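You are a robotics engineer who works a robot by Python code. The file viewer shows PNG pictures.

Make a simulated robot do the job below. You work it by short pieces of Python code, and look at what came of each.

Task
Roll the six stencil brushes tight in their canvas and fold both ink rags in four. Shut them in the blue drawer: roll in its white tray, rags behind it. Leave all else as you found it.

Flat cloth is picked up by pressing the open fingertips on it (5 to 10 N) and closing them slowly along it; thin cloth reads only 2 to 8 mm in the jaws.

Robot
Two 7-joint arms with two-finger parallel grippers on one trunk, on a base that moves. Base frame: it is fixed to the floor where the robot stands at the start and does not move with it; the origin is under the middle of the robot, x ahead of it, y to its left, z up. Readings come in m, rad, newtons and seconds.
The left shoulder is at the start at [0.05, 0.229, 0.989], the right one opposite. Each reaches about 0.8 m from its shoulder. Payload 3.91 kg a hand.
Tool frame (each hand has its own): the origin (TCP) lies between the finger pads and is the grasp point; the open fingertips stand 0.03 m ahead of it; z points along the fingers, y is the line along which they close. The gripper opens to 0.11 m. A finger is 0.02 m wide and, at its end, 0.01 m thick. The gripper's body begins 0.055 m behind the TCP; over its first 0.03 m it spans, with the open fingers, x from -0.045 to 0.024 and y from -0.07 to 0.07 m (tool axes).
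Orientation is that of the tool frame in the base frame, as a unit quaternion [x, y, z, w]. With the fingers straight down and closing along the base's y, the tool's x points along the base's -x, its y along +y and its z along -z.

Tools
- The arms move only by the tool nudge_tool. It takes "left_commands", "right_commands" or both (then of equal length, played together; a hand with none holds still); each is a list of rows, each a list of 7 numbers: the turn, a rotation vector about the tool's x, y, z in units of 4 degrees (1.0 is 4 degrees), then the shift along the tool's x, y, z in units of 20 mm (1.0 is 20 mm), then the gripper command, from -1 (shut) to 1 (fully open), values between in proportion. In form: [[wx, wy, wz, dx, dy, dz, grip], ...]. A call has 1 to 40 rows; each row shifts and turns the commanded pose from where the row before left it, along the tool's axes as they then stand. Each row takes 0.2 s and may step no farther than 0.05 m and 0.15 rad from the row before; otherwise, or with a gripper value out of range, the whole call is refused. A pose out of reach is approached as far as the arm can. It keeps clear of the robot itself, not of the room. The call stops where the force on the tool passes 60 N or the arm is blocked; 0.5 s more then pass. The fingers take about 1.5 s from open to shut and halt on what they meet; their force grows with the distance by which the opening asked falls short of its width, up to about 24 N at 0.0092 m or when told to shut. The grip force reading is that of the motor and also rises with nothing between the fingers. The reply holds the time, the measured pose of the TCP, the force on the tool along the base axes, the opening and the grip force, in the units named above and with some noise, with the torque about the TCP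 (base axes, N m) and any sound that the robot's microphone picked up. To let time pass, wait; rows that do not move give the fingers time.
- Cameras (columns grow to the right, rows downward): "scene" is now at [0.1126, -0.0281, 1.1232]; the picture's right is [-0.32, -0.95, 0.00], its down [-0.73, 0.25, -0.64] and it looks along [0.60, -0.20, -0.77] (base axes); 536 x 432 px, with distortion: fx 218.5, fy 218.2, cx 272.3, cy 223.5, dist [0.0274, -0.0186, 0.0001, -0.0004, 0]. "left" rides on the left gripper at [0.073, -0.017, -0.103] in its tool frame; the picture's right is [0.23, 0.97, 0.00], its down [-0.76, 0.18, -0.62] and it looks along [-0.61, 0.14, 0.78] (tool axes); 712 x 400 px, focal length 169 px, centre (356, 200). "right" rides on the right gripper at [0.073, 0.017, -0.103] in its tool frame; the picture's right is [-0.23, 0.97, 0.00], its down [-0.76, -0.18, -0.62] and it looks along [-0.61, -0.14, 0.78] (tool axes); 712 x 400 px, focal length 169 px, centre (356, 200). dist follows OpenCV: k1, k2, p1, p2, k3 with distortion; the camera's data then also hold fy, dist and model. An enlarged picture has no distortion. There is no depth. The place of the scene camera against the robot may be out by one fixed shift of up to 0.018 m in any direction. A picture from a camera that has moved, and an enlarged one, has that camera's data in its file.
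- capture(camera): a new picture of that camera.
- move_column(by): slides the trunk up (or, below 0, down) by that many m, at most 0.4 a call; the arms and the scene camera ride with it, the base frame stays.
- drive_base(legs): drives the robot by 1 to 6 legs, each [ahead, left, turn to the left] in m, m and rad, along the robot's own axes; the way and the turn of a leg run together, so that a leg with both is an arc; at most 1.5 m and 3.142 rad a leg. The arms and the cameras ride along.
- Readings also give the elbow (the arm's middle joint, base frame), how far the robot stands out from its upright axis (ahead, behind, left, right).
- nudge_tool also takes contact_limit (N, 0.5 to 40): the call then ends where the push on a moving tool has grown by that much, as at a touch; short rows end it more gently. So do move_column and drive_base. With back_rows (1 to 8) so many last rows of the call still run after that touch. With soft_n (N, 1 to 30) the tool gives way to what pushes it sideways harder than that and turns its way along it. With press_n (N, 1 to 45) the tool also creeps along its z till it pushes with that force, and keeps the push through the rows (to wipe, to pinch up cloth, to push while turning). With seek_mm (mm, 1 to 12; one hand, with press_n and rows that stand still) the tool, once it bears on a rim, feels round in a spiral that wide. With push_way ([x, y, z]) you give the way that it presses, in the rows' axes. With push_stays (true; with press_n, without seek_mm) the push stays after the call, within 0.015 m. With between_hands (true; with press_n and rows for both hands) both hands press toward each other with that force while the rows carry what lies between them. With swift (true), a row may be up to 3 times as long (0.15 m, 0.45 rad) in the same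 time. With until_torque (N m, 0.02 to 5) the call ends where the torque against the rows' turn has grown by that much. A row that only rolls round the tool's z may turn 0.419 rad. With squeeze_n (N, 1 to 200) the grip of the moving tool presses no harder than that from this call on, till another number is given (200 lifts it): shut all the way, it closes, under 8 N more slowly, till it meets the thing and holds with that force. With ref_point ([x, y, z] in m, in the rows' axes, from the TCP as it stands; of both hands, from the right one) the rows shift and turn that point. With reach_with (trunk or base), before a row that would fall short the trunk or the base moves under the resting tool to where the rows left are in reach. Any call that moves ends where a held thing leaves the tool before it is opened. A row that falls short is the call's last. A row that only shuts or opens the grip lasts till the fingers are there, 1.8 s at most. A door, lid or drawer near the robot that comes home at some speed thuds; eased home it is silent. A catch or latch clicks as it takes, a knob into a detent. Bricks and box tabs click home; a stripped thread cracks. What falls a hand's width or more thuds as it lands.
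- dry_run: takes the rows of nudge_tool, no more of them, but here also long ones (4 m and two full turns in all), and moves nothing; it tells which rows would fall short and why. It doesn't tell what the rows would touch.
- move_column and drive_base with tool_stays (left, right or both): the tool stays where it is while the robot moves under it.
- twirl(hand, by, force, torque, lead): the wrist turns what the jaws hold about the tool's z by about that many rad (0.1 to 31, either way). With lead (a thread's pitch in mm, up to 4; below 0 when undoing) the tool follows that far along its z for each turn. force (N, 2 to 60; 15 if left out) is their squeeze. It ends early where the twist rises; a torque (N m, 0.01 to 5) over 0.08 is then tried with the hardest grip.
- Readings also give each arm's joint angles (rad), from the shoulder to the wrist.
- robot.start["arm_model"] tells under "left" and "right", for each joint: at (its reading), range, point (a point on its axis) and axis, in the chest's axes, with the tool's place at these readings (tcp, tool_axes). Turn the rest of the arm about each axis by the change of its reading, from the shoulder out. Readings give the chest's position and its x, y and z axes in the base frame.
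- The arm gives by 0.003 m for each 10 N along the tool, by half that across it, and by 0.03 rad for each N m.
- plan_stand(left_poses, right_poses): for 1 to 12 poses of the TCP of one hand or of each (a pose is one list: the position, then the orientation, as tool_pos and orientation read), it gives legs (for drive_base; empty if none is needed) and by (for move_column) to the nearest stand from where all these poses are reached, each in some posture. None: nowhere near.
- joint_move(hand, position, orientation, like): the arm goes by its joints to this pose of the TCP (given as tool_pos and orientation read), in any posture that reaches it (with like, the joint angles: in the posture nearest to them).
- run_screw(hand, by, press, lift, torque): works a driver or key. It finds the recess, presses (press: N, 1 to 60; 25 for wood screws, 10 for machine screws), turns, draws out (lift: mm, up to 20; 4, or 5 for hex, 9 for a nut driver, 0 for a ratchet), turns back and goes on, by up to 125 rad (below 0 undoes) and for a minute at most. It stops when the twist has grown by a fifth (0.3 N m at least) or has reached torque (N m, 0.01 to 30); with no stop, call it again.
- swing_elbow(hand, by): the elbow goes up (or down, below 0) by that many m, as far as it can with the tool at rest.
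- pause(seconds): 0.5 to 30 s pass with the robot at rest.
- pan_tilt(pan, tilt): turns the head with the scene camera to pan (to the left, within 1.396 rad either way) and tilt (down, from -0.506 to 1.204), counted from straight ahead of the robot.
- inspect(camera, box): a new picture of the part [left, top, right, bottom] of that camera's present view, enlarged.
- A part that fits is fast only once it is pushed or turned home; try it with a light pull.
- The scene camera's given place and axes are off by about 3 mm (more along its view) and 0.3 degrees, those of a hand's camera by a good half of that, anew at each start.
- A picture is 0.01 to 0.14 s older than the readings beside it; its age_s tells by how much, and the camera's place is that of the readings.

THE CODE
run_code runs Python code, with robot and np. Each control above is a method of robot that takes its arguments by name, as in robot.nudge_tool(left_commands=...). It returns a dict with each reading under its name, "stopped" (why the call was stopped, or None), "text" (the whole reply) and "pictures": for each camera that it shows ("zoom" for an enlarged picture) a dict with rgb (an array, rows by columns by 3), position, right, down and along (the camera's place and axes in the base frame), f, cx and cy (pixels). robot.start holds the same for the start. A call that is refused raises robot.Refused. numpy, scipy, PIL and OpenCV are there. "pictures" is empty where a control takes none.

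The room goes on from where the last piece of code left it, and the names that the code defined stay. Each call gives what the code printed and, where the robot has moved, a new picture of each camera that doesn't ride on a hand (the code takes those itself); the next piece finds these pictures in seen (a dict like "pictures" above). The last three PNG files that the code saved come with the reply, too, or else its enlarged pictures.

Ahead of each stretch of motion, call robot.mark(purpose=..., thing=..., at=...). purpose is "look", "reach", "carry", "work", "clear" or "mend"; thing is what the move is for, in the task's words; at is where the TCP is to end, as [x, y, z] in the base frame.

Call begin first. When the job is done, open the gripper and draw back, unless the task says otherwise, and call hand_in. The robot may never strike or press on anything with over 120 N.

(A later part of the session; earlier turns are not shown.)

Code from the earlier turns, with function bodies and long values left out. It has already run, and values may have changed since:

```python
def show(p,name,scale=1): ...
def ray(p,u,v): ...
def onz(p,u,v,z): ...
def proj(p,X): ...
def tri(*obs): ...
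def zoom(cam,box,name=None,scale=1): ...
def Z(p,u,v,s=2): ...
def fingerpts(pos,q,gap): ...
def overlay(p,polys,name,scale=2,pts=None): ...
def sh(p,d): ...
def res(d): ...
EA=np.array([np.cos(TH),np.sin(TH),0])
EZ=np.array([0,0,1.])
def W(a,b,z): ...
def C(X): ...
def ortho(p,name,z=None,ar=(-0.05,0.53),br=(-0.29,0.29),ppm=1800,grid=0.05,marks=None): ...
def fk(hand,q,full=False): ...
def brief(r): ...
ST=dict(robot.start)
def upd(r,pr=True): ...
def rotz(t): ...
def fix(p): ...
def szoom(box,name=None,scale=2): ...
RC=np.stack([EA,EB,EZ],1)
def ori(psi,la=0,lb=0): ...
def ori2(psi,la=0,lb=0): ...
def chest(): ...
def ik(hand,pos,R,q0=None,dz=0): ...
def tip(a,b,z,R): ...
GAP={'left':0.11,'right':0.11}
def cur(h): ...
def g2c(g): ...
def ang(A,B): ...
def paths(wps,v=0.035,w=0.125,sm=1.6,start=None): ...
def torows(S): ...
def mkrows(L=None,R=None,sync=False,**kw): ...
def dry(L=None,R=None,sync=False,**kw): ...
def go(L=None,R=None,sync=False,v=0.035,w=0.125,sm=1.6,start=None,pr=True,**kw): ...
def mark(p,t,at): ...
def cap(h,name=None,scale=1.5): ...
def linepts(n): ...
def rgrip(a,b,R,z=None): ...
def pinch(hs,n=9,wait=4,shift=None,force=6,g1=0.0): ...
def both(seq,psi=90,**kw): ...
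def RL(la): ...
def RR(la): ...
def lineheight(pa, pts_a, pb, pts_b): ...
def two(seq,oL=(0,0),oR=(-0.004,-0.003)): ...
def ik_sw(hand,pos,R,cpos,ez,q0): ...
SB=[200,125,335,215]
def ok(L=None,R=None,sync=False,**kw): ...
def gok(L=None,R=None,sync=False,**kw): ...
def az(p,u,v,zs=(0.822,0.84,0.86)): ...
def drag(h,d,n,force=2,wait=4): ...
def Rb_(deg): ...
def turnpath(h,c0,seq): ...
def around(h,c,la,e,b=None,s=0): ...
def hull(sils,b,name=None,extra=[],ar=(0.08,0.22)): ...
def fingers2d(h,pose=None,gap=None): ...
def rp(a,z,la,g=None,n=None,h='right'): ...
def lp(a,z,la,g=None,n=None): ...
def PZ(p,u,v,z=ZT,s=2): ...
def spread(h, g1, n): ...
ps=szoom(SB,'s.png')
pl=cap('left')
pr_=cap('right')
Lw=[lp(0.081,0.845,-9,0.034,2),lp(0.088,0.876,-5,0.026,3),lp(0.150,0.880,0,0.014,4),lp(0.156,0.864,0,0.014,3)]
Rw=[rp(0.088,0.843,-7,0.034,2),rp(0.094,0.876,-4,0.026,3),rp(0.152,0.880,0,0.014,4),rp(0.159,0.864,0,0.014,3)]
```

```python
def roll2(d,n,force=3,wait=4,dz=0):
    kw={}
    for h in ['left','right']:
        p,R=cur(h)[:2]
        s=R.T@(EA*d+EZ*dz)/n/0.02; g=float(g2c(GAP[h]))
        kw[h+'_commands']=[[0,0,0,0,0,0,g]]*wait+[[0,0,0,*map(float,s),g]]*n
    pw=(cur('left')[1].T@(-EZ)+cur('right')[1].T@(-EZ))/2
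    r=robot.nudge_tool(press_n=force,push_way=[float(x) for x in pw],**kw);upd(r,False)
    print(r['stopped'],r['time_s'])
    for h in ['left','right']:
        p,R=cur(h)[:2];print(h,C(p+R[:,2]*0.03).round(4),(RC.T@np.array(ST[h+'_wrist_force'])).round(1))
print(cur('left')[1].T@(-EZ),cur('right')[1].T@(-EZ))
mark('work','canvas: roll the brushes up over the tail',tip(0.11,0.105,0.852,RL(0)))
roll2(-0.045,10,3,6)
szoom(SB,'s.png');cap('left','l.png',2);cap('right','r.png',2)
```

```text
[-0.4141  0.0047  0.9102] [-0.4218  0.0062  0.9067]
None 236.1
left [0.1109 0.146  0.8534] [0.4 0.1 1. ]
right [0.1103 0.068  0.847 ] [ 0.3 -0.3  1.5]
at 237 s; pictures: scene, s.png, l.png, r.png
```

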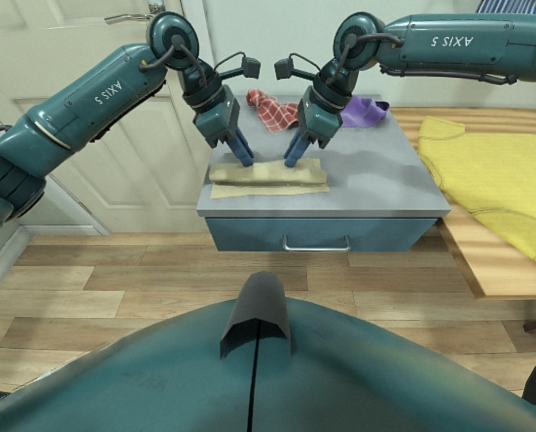

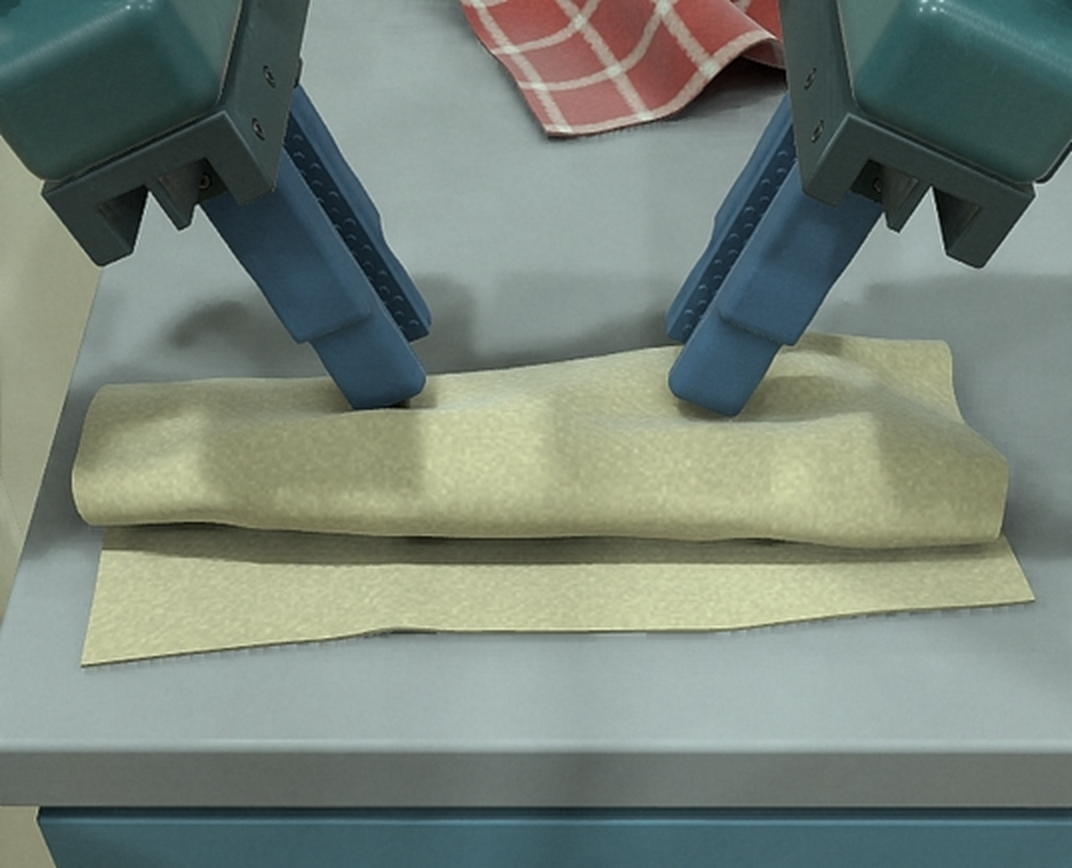

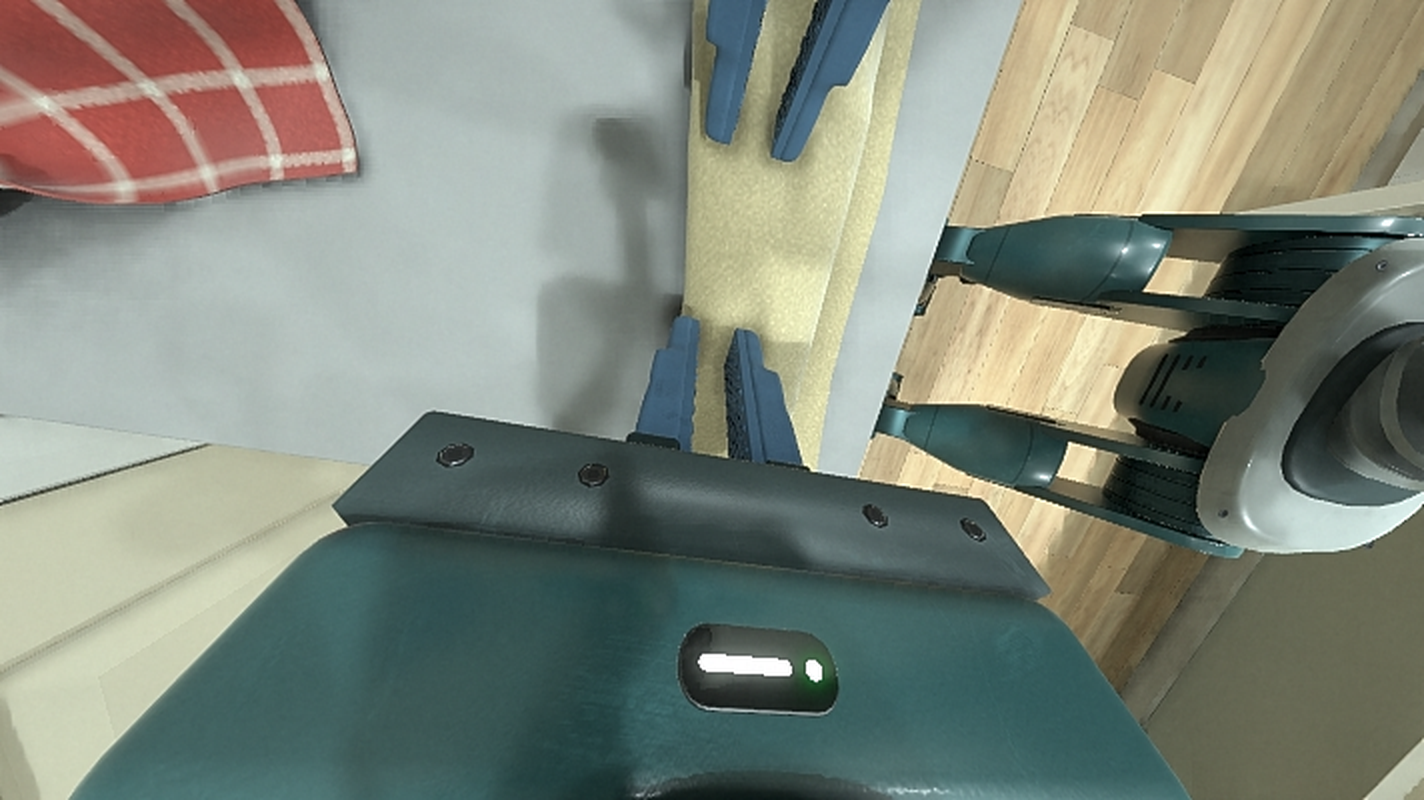

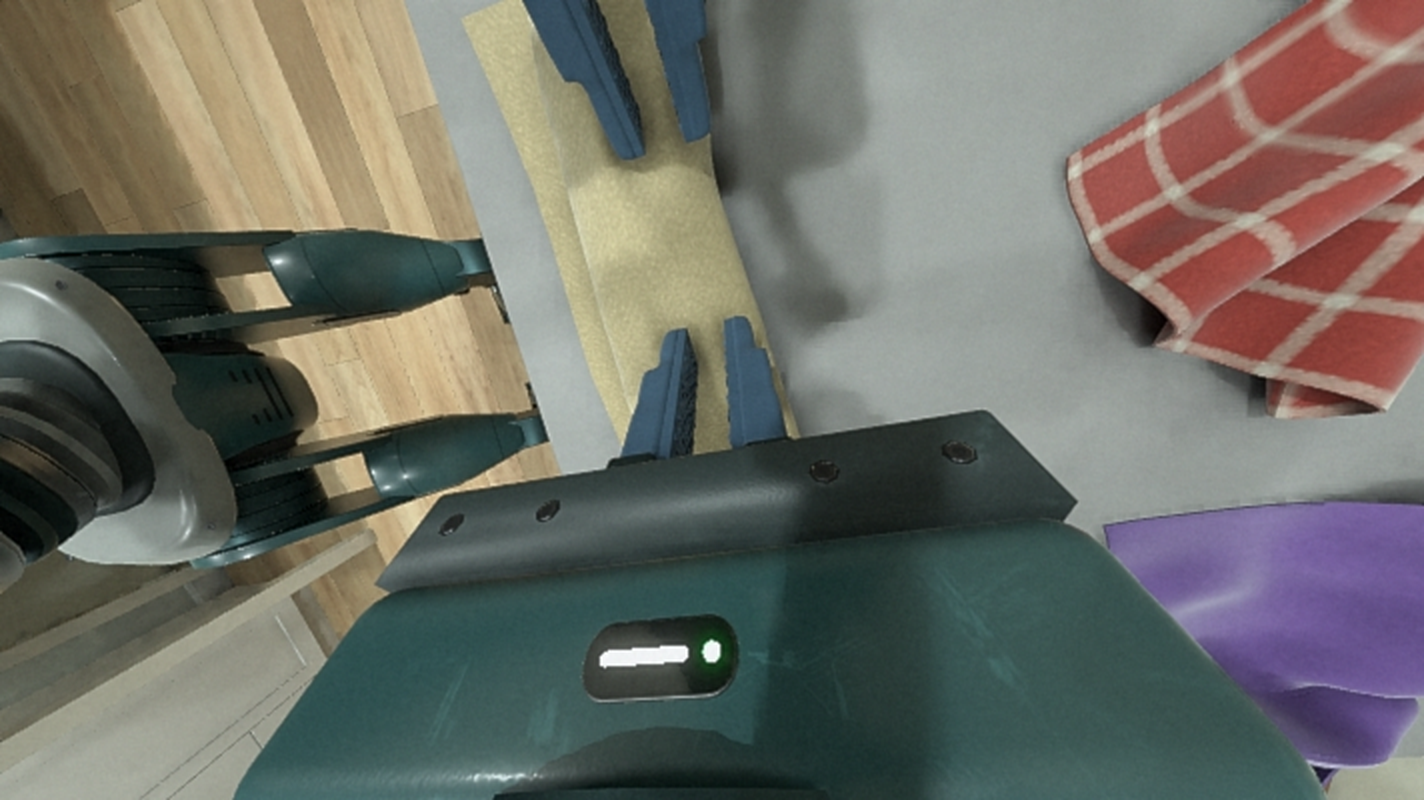

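```python
ps=szoom(SB);pl=cap('left');pr_=cap('right')
for nm,p,uv in [('l rear',pl,(686,300)),('l rear',pl,(690,130)),('l front',pl,(818,320)),('l front',pl,(858,150)),('r rear',pr_,(750,300)),('r front',pr_,(602,310)),('r rear',pr_,(716,170)),('r front',pr_,(568,180))]:
    print(nm,[PZ(p,*uv,z).round(3).tolist() for z in (0.835,0.845)])
for nm,p,uv in [('s front',ps,(550,538)),('s tail',ps,(580,631)),('s tailR',ps,(1034,601)),('s rearR',ps,(948,342)),('s tailL',ps,(81,665))]:
    print(nm,[PZ(p,*uv,z).round(3).tolist() for z in (0.824,0.83,0.845)])
for la in (10,-55):
    for a in (0.1,0.15):
        print(la,a,ik('left',*lp(a,0.84,la)[:2]),ik('right',*rp(a,0.84,la)[:2]))
```

```text
l rear [[0.125, 0.129, 0.835], [0.125, 0.13, 0.845]]
l rear [[0.137, 0.06, 0.835], [0.136, 0.064, 0.845]]
l front [[0.059, 0.125, 0.835], [0.063, 0.126, 0.845]]
l front [[0.061, 0.049, 0.835], [0.065, 0.054, 0.845]]
r rear [[0.13, 0.085, 0.835], [0.13, 0.085, 0.845]]
r front [[0.06, 0.095, 0.835], [0.064, 0.094, 0.845]]
r rear [[0.126, 0.14, 0.835], [0.126, 0.137, 0.845]]
r front [[0.06, 0.153, 0.835], [0.065, 0.148, 0.845]]
s front [[0.072, 0.104, 0.824], [0.066, 0.104, 0.83], [0.05, 0.103, 0.845]]
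s tail [[0.038, 0.096, 0.824], [0.032, 0.096, 0.83], [0.018, 0.096, 0.845]]
s tailR [[0.049, -0.021, 0.824], [0.043, -0.019, 0.83], [0.028, -0.014, 0.845]]
s rearR [[0.156, -0.013, 0.824], [0.148, -0.011, 0.83], [0.128, -0.006, 0.845]]
s tailL [[0.026, 0.221, 0.824], [0.02, 0.219, 0.83], [0.006, 0.213, 0.845]]
10 0.1 (array([ 1.3027,  0.4478, -1.0894,  1.4347, -1.4706,  1.6337, -0.5778]), np.float64(3.015185543881294e-08), np.float64(1.0382441601046661e-06)) (array([ 1.7909,  0.4694, -1.8513,  1.4415, -0.9303,  1.1865, -0.7144]), np.float64(4.3862253487018054e-08), np.float64(1.5305882563524752e-06))
10 0.15 (array([ 1.3591,  0.3319, -1.0946,  1.1398, -1.4948,  1.6621, -0.7445]), np.float64(1.570947242103537e-07), np.float64(3.5063673670888892e-06)) (array([ 1.7374,  0.3548, -1.8199,  1.1502, -0.9048,  1.2925, -0.8522]), np.float64(1.71891255410755e-07), np.float64(4.463451471524059e-06))
-55 0.1 (array([ 0.9414,  0.7196, -1.1279,  2.2482, -2.7167,  1.1605, -0.3746]), np.float64(2.519763955434594e-07), np.float64(1.0276127283886598e-05)) (array([ 1.4103,  0.7376, -1.6479,  2.2417, -2.7557,  1.0519,  0.0316]), np.float64(3.6871461303677725e-07), np.float64(1.6676034496558768e-05))
-55 0.15 (array([ 0.9887,  0.6741, -1.1151,  2.0665, -2.6416,  1.0615, -0.4655]), np.float64(2.0853259702676198e-07), np.float64(9.428409389475658e-06)) (array([ 1.4174,  0.7034, -1.6218,  2.063 , -2.6803,  0.9287, -0.0631]), np.float64(3.3938725748781885e-07), np.float64(1.6608265996287683e-05))
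at 237 s; pictures: 345_zoom.png
```

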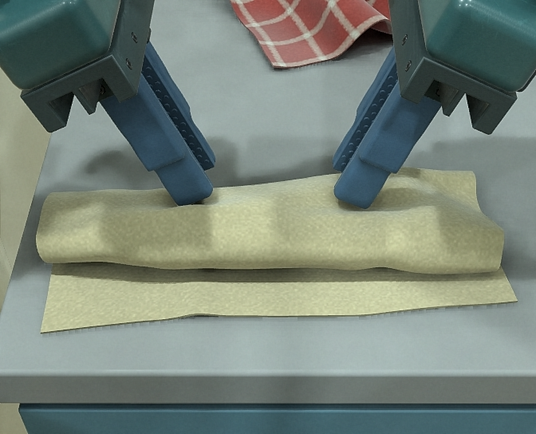

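```python
mark('work','canvas: pin the tail and tighten the roll',tip(0.05,0.105,0.829,RL(-6)))
Lw=[lp(0.105,0.868,-1,0.014,2),lp(0.050,0.866,-6,0.001,4),lp(0.043,0.838,-6,0.001,3),lp(0.047,0.8315,-6,0.001,2)]
Rw=[rp(0.108,0.866,-1,0.014,2),rp(0.052,0.866,-6,0.001,4),rp(0.046,0.838,-6,0.001,3),rp(0.053,0.8305,-6,0.001,2)]
gok(L=Lw,R=Rw,sync=True)
roll2(0,1,4,3)
szoom(SB,'s.png');cap('left','l.png',2);cap('right','r.png',2)
```

```text
rows 13 t=240.3 stop None
  l tip [0.0472 0.1457 0.8313] err [ 0.3 -0.1 -0.2] 0.5deg F [-0.2 -0.1  0.1] gap 0.0000 gf 0.1 q [ 1.22  0.63 -1.1   1.93 -1.68  1.46 -0.38]
  r tip [0.0501 0.0681 0.8261] err [ 0.1  0.  -0.9] 0.1deg F [-0.3  0.2  0.4] gap 0.0000 gf 11.8 q [ 1.92  0.61 -1.97  1.91 -1.27  0.86 -0.42]
   ["left joints allow a turn about the tool's z of: [2.618, -3.491]", "right joints allow a turn about the tool's z of: [4.014, -2.618]"]
None 241.5
left [0.0477 0.1456 0.8286] [-0.4  0.7  5.4]
right [0.0504 0.0682 0.8246] [-0.6 -1.   6.3]
at 242 s; pictures: scene, s.png, l.png, r.png
```

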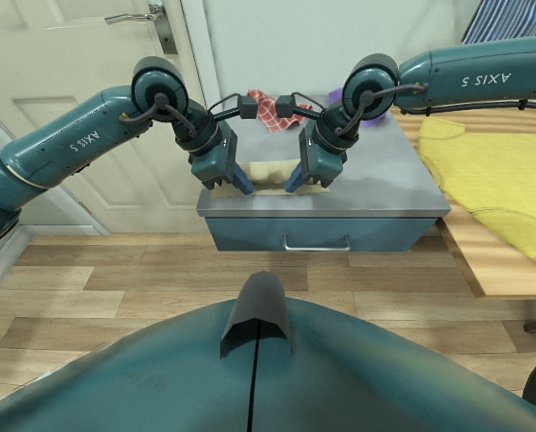

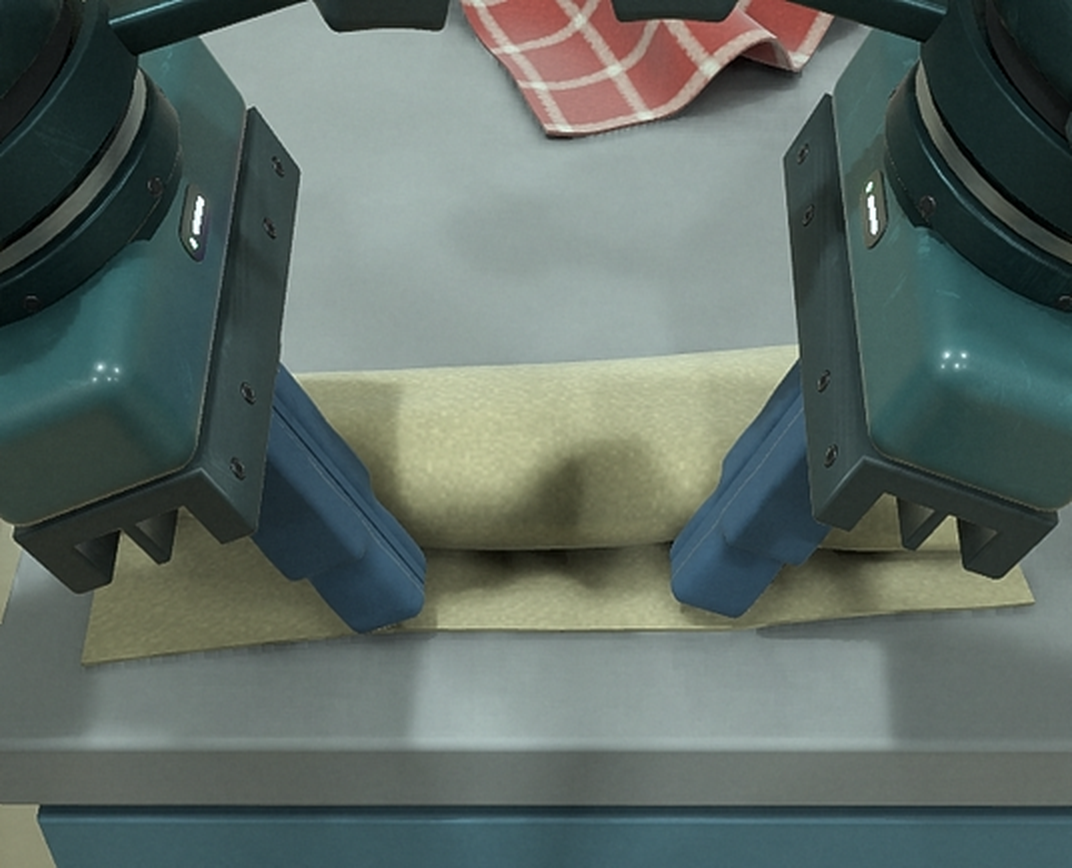

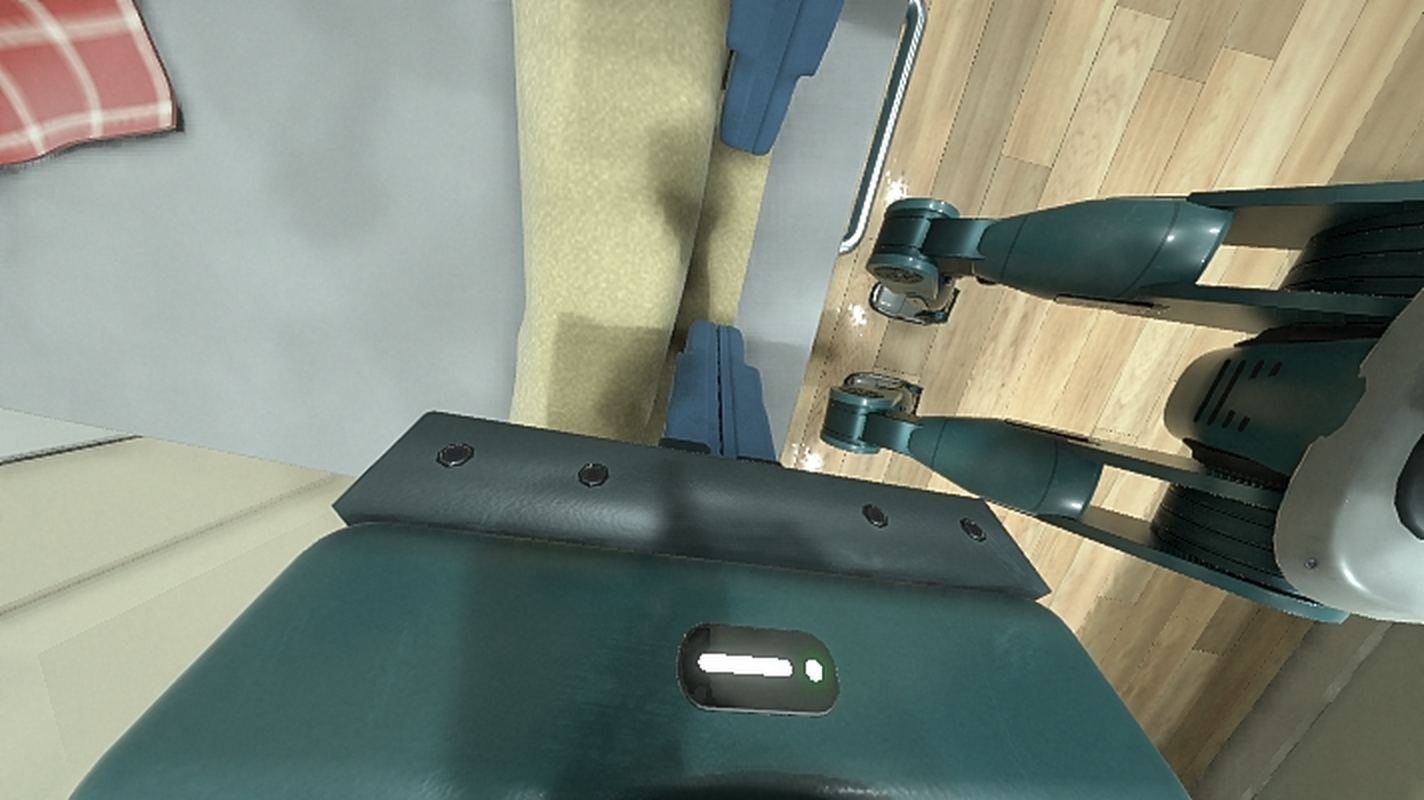

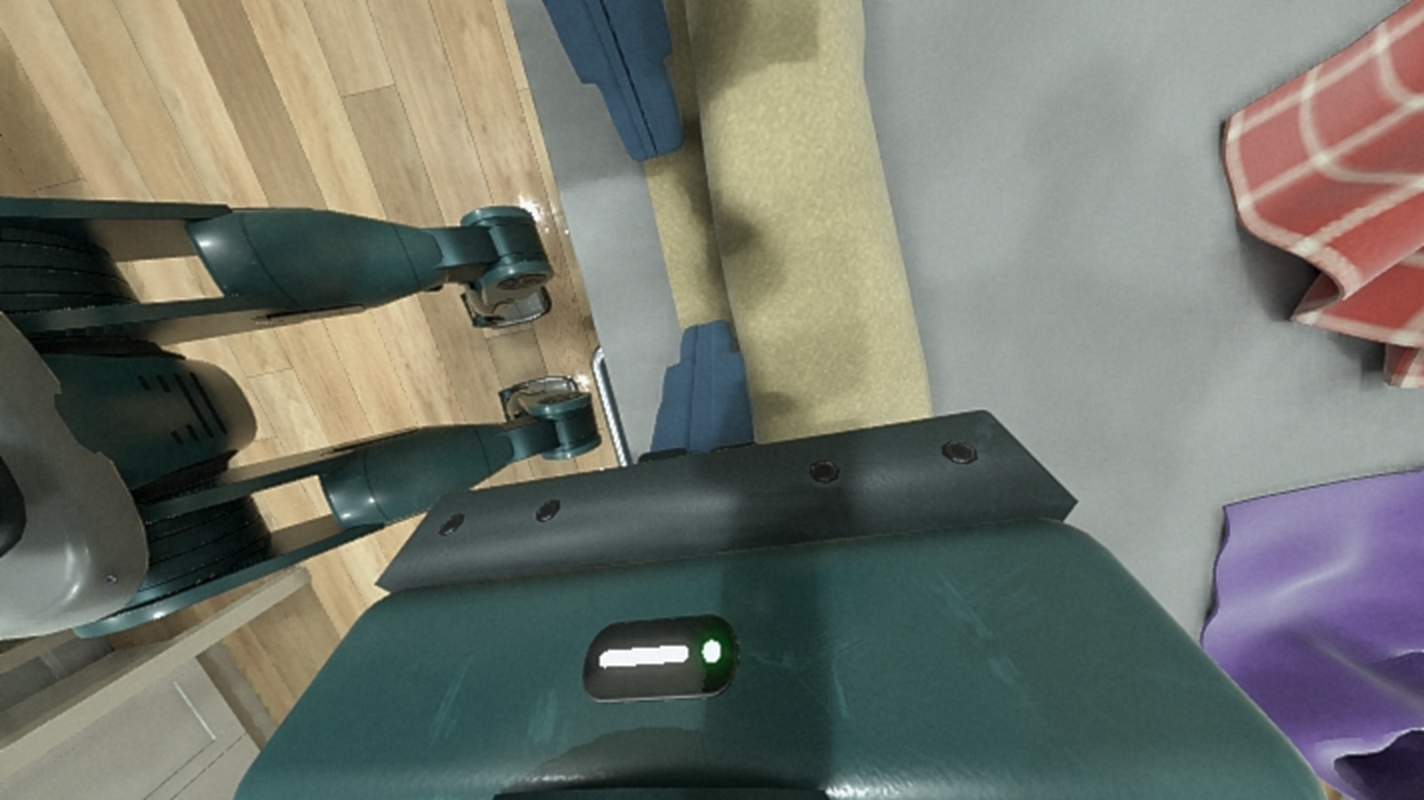

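```python
mark('work','canvas: push the bundle back tight into its loop',tip(0.07,0.105,0.831,RL(-6)))
gok(L=[spread('left',0.044,11)],R=[spread('right',0.046,11)],sync=True)
szoom(SB,'s.png');cap('left','l.png',2);cap('right','r.png',2)
```

```text
rows 13 t=249.2 stop None
  l tip [0.0687 0.1452 0.8309] err [-0.2 -0.4  0.1] 0.5deg F [-0.9 -0.2  3.2] gap 0.0435 gf 0.0 q [ 1.23  0.6  -1.1   1.83 -1.67  1.45 -0.45]
  r tip [0.0724 0.0685 0.8269] err [-0.4  0.3 -0.1] 0.2deg F [-1.7 -0.1  5.4] gap 0.0454 gf 0.0 q [ 1.89  0.59 -1.95  1.82 -1.24  0.88 -0.48]
   ["left joints allow a turn about the tool's z of: [2.443, -3.491]", "right joints allow a turn about the tool's z of: [4.014, -2.443]"]
at 250 s; pictures: scene, s.png, l.png, r.png
```

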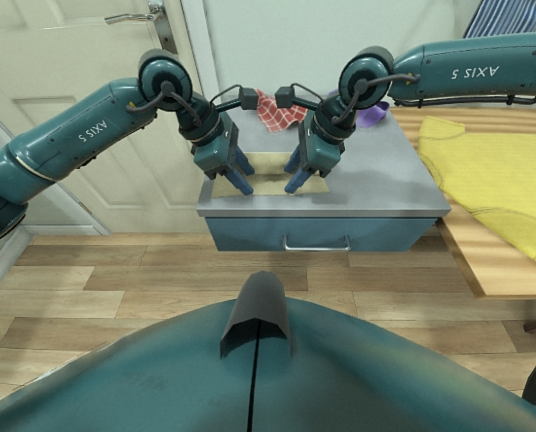

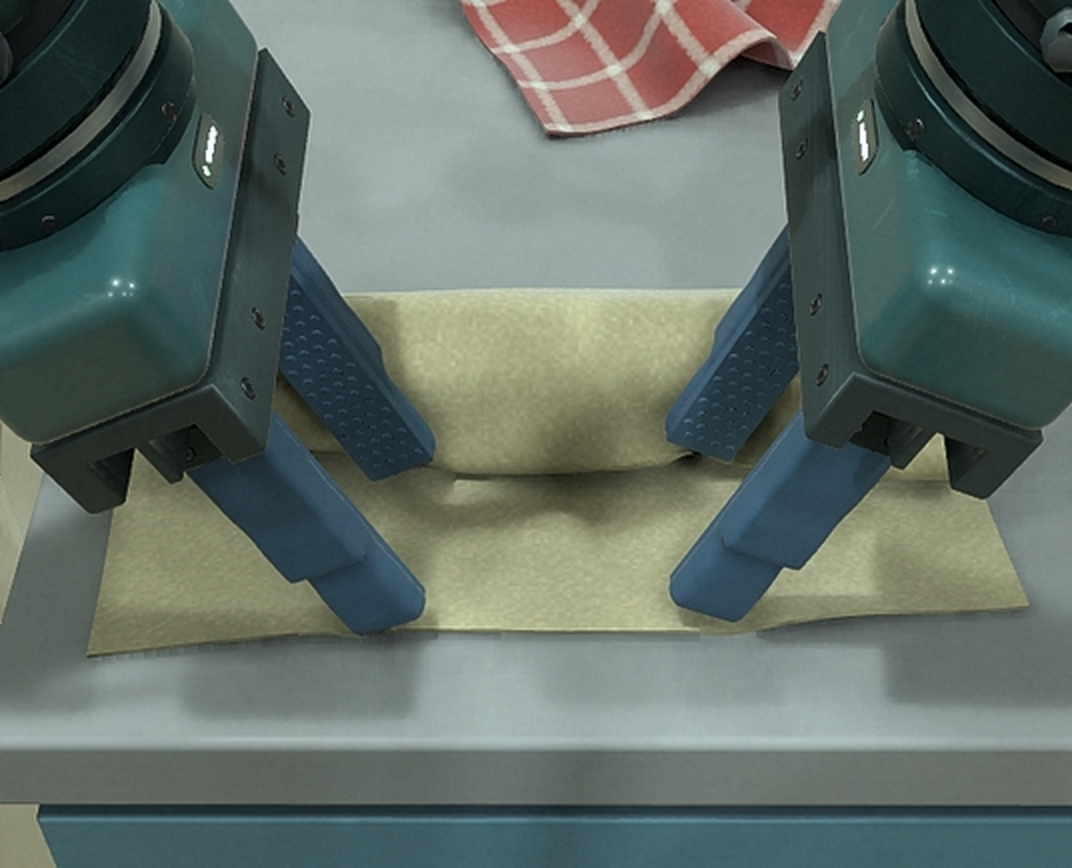

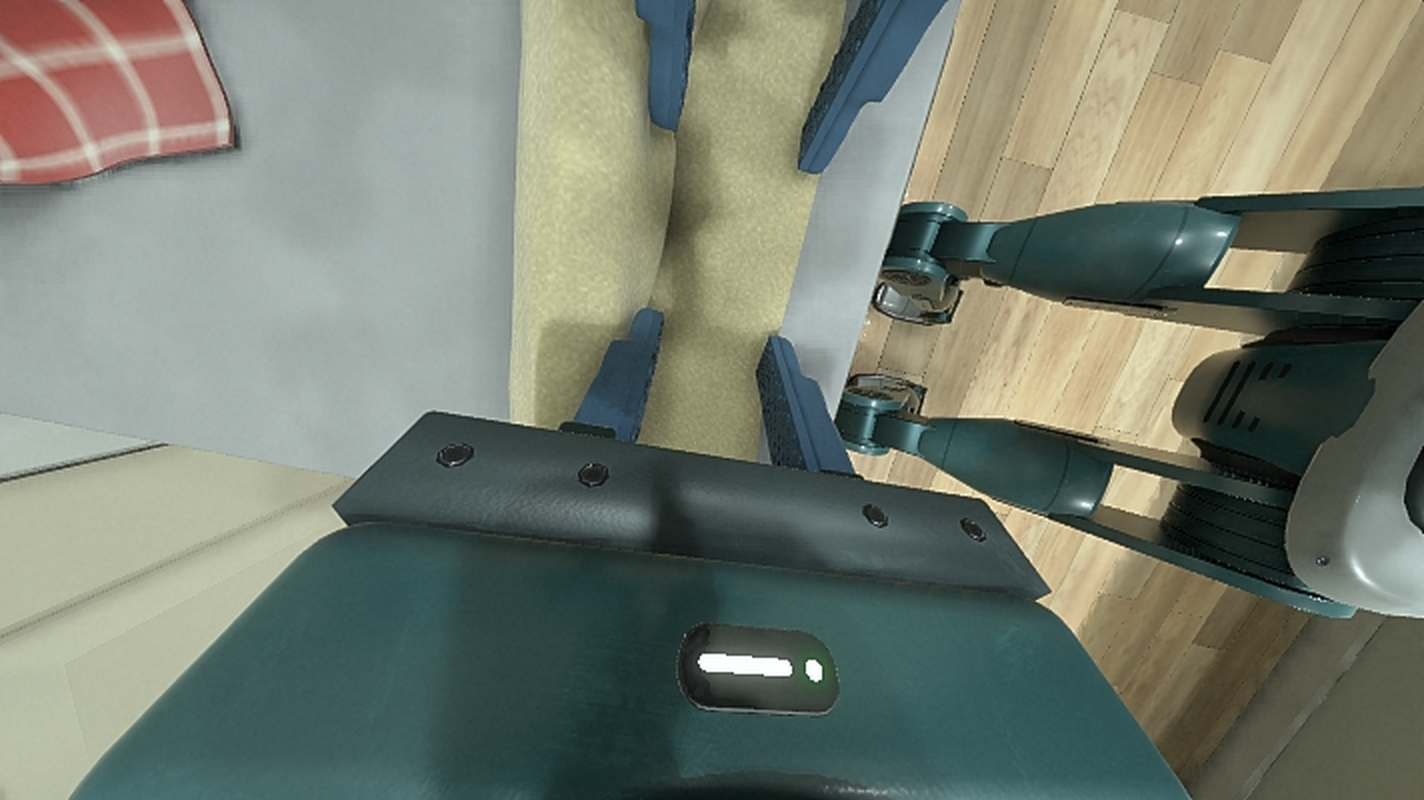

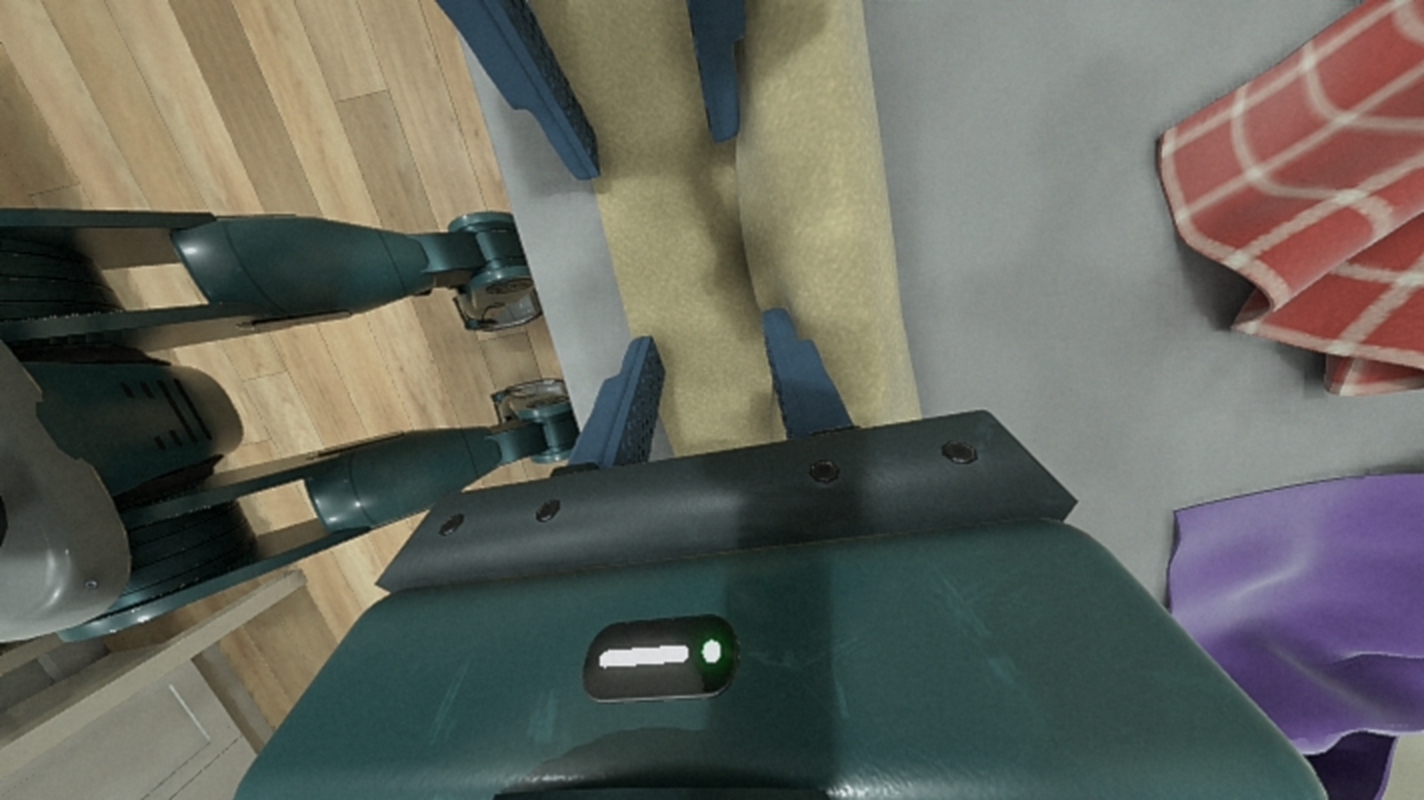

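```python
ps=szoom(SB);pl=cap('left');pr_=cap('right')
for nm,p,uv in [('s',ps,(550,289)),('l rear',pl,(516,220)),('l rear',pl,(510,380)),('l rear',pl,(521,60)),('r rear',pr_,(889,220)),('r rear',pr_,(916,390))]:
    print(nm,[PZ(p,*uv,z).round(3).tolist() for z in (0.835,0.845,0.855)])
```

```text
s [[0.166, 0.105, 0.835], [0.151, 0.104, 0.845], [0.137, 0.104, 0.855]]
l rear [[0.155, 0.112, 0.835], [0.149, 0.114, 0.845], [0.144, 0.116, 0.855]]
l rear [[0.153, 0.178, 0.835], [0.147, 0.175, 0.845], [0.142, 0.172, 0.855]]
l rear [[0.158, 0.058, 0.835], [0.152, 0.064, 0.845], [0.146, 0.069, 0.855]]
r rear [[0.15, 0.102, 0.835], [0.145, 0.101, 0.845], [0.14, 0.099, 0.855]]
r rear [[0.155, 0.032, 0.835], [0.149, 0.035, 0.845], [0.144, 0.038, 0.855]]
at 254 s; pictures: 361_zoom.png
```

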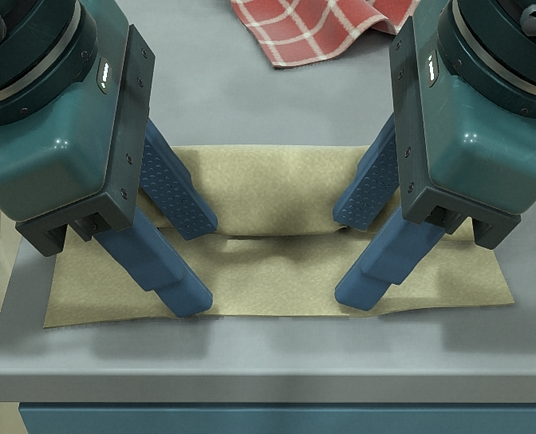

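```python
mark('reach','canvas roll: take it in both hands',tip(0.128,0.105,0.831,RL(0)))
Lw=[lp(0.064,0.843,-6,0.044,2),lp(0.072,0.872,-4,0.055,2),lp(0.122,0.874,0,0.074,3),lp(0.128,0.850,0,0.074,2),lp(0.128,0.832,0,0.074,3)]
Rw=[rp(0.071,0.842,-6,0.046,2),rp(0.078,0.872,-4,0.055,2),rp(0.124,0.874,0,0.074,3),rp(0.130,0.850,0,0.074,2),rp(0.130,0.8315,0,0.074,3)]
gok(L=Lw,R=Rw,sync=True)
cap('left','l0.png',2)
mark('work','canvas roll: grip it',tip(0.128,0.105,0.831,RL(0)))
gok(L=[lp(0.130,0.8315,0,0.030,8)],R=[rp(0.132,0.8305,0,0.030,8)],sync=True,squeeze_n=9)
szoom(SB,'s.png');cap('left','l.png',2);cap('right','r.png',2)
```

```text
rows 14 t=257.6 stop None
  l tip [0.1287 0.1464 0.83  ] err [ 0.4  0.3 -1.9] 0.6deg F [ 0.1 -0.2  0.3] gap 0.0741 gf 0.2 q [ 1.3   0.47 -1.11  1.48 -1.6   1.52 -0.64]
  r tip [0.1277 0.0679 0.8255] err [ 0.6  0.1 -2.4] 0.6deg F [-0.5 -0.   0.3] gap 0.0741 gf 0.1 q [ 1.8   0.47 -1.88  1.46 -1.07  1.05 -0.73]
   ["left joints allow a turn about the tool's z of: [2.269, -3.665]", "right joints allow a turn about the tool's z of: [4.189, -2.269]"]
rows 10 t=261.4 stop None
  l tip [0.1305 0.146  0.8311] err [ 0.5 -0.  -0.4] 0.2deg F [0.4 0.5 0.1] gap 0.0359 gf 7.0 q [ 1.3   0.46 -1.11  1.46 -1.59  1.52 -0.64]
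  r tip [0.1289 0.0673 0.8279] err [-0.  -0.7  0.9] 0.1deg F [-0.5 -0.2  1. ] gap 0.0347 gf 7.4 q [ 1.79  0.47 -1.87  1.46 -1.06  1.06 -0.74]
   ["left joints allow a turn about the tool's z of: [2.269, -3.665]", "right joints allow a turn about the tool's z of: [4.189, -2.269]"]
at 262 s; pictures: scene, s.png, l.png, r.png
```

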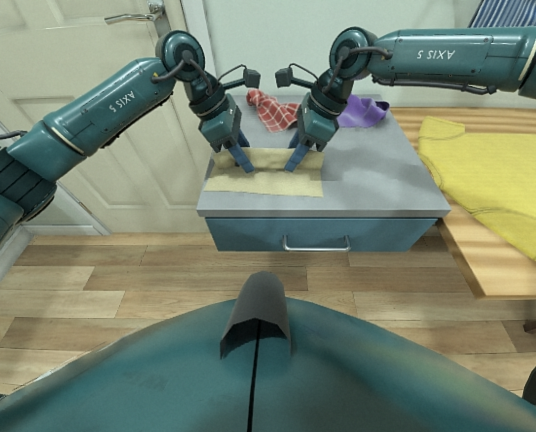

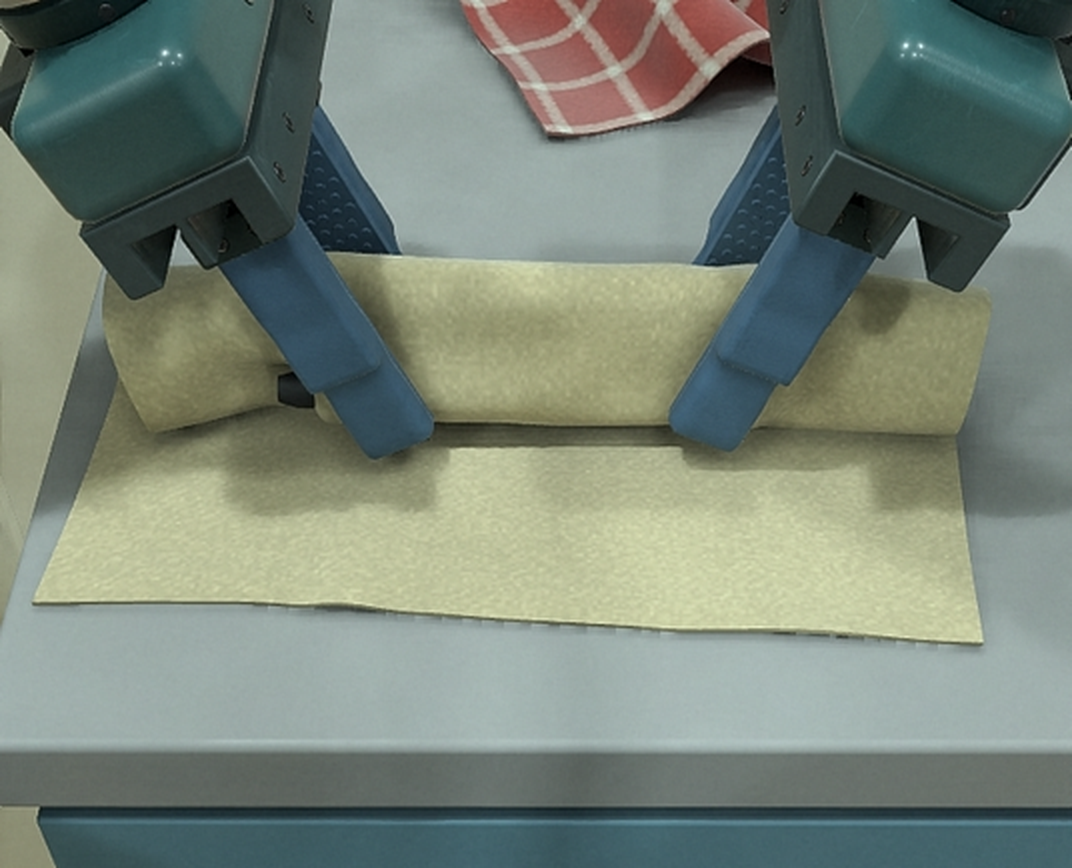

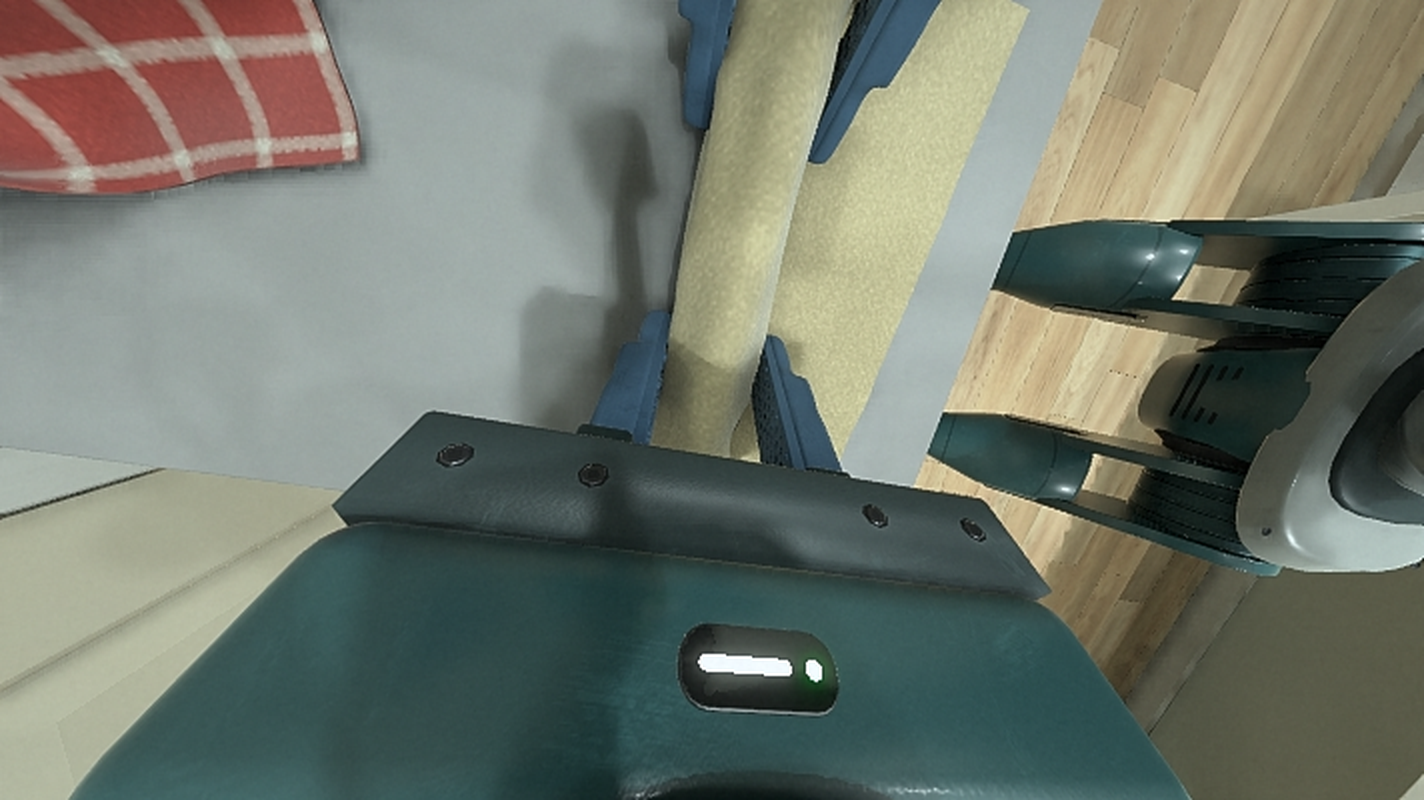

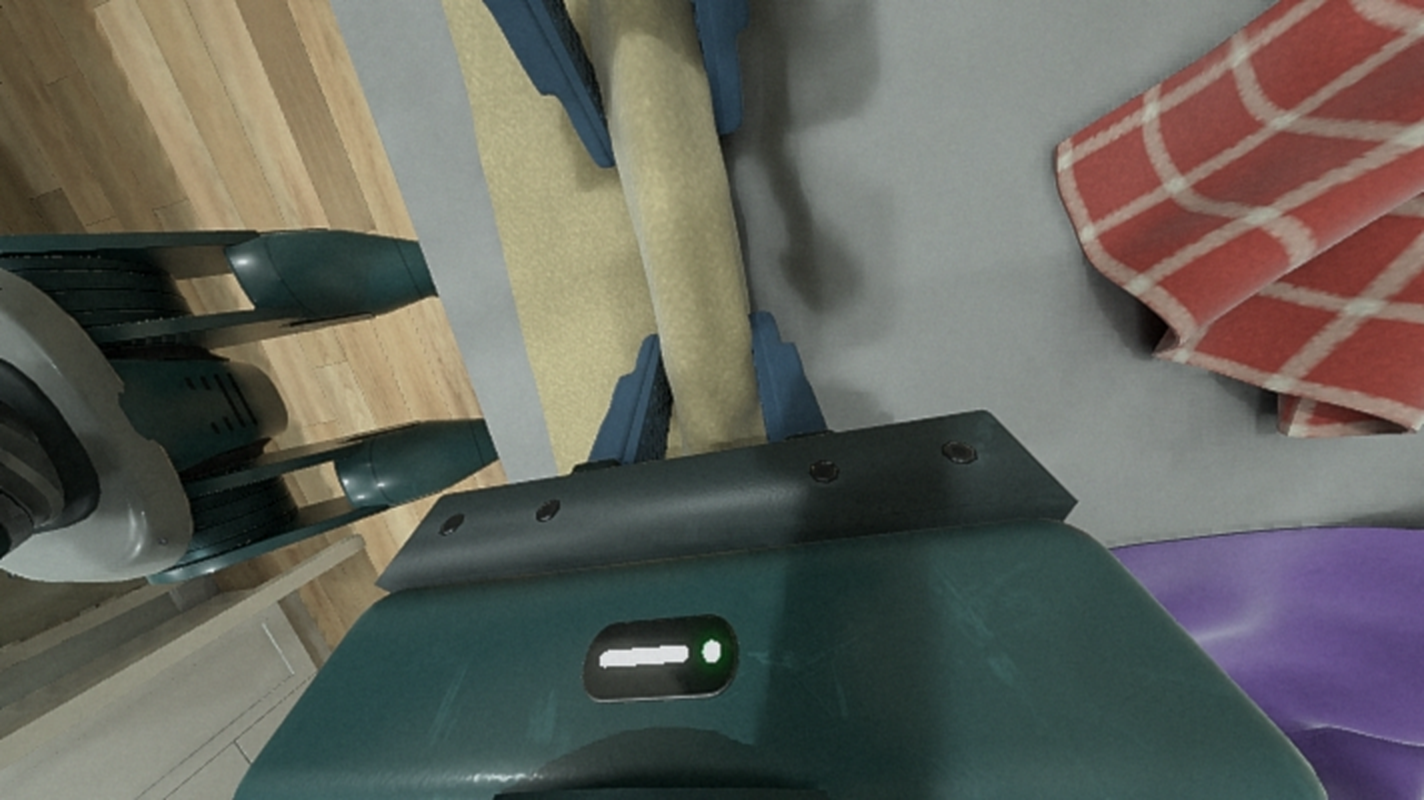

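```python
def hp(h,c,la,e,g=None,n=None,s=0):
    t=np.radians(la)
    d=np.array([-np.sin(t),-np.cos(t)]); y=np.array([np.cos(t),-np.sin(t)])
    q=np.array(c)+e*d+s*y
    return (lp if h=='left' else rp)(q[0]+(0.002 if h=='right' else 0),q[1],la,g,n)
szoom([205,150,265,195],'z.png')
mark('work','canvas roll: turn it to wind the tail in',tip(0.14,0.105,0.856,RL(-55)))
seq=[((0.130,0.852),-14),((0.129,0.857),-28),((0.128,0.861),-42),((0.127,0.864),-55)]
gok(L=[hp('left',c,la,0.014,None,3) for c,la in seq],R=[hp('right',c,la,0.014,None,3) for c,la in seq],sync=True)
szoom(SB,'s.png');cap('left','l.png',2)
```

```text
rows 14 t=268.0 stop stopped in row 6 (right hand): the held thing left the tool; the commanded pose is now the measured one
  l tip [0.134  0.1456 0.8417] err [ 8.  -0.6 -4.5] 34.1deg F [-0.1  0.3 -0.2] gap 0.0307 gf 0.8 q [ 1.26  0.58 -1.14  1.78 -1.88  1.32 -0.55]
  r tip [0.133  0.0682 0.8375] err [ 8.1  0.1 -5.3] 33.9deg F [ 0.  -0.3  0.3] gap 0.0286 gf 1.5 q [ 1.93  0.56 -2.01  1.77 -1.48  0.73 -0.44]
   ["left joints allow a turn about the tool's z of: [2.443, -4.014]", "right joints allow a turn about the tool's z of: [3.84, -2.443]", 'stopped in row 6 (right hand): the held thing left the tool; the commanded pose is now the measured one']
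at 269 s; pictures: scene, z.png, s.png, l.png
```

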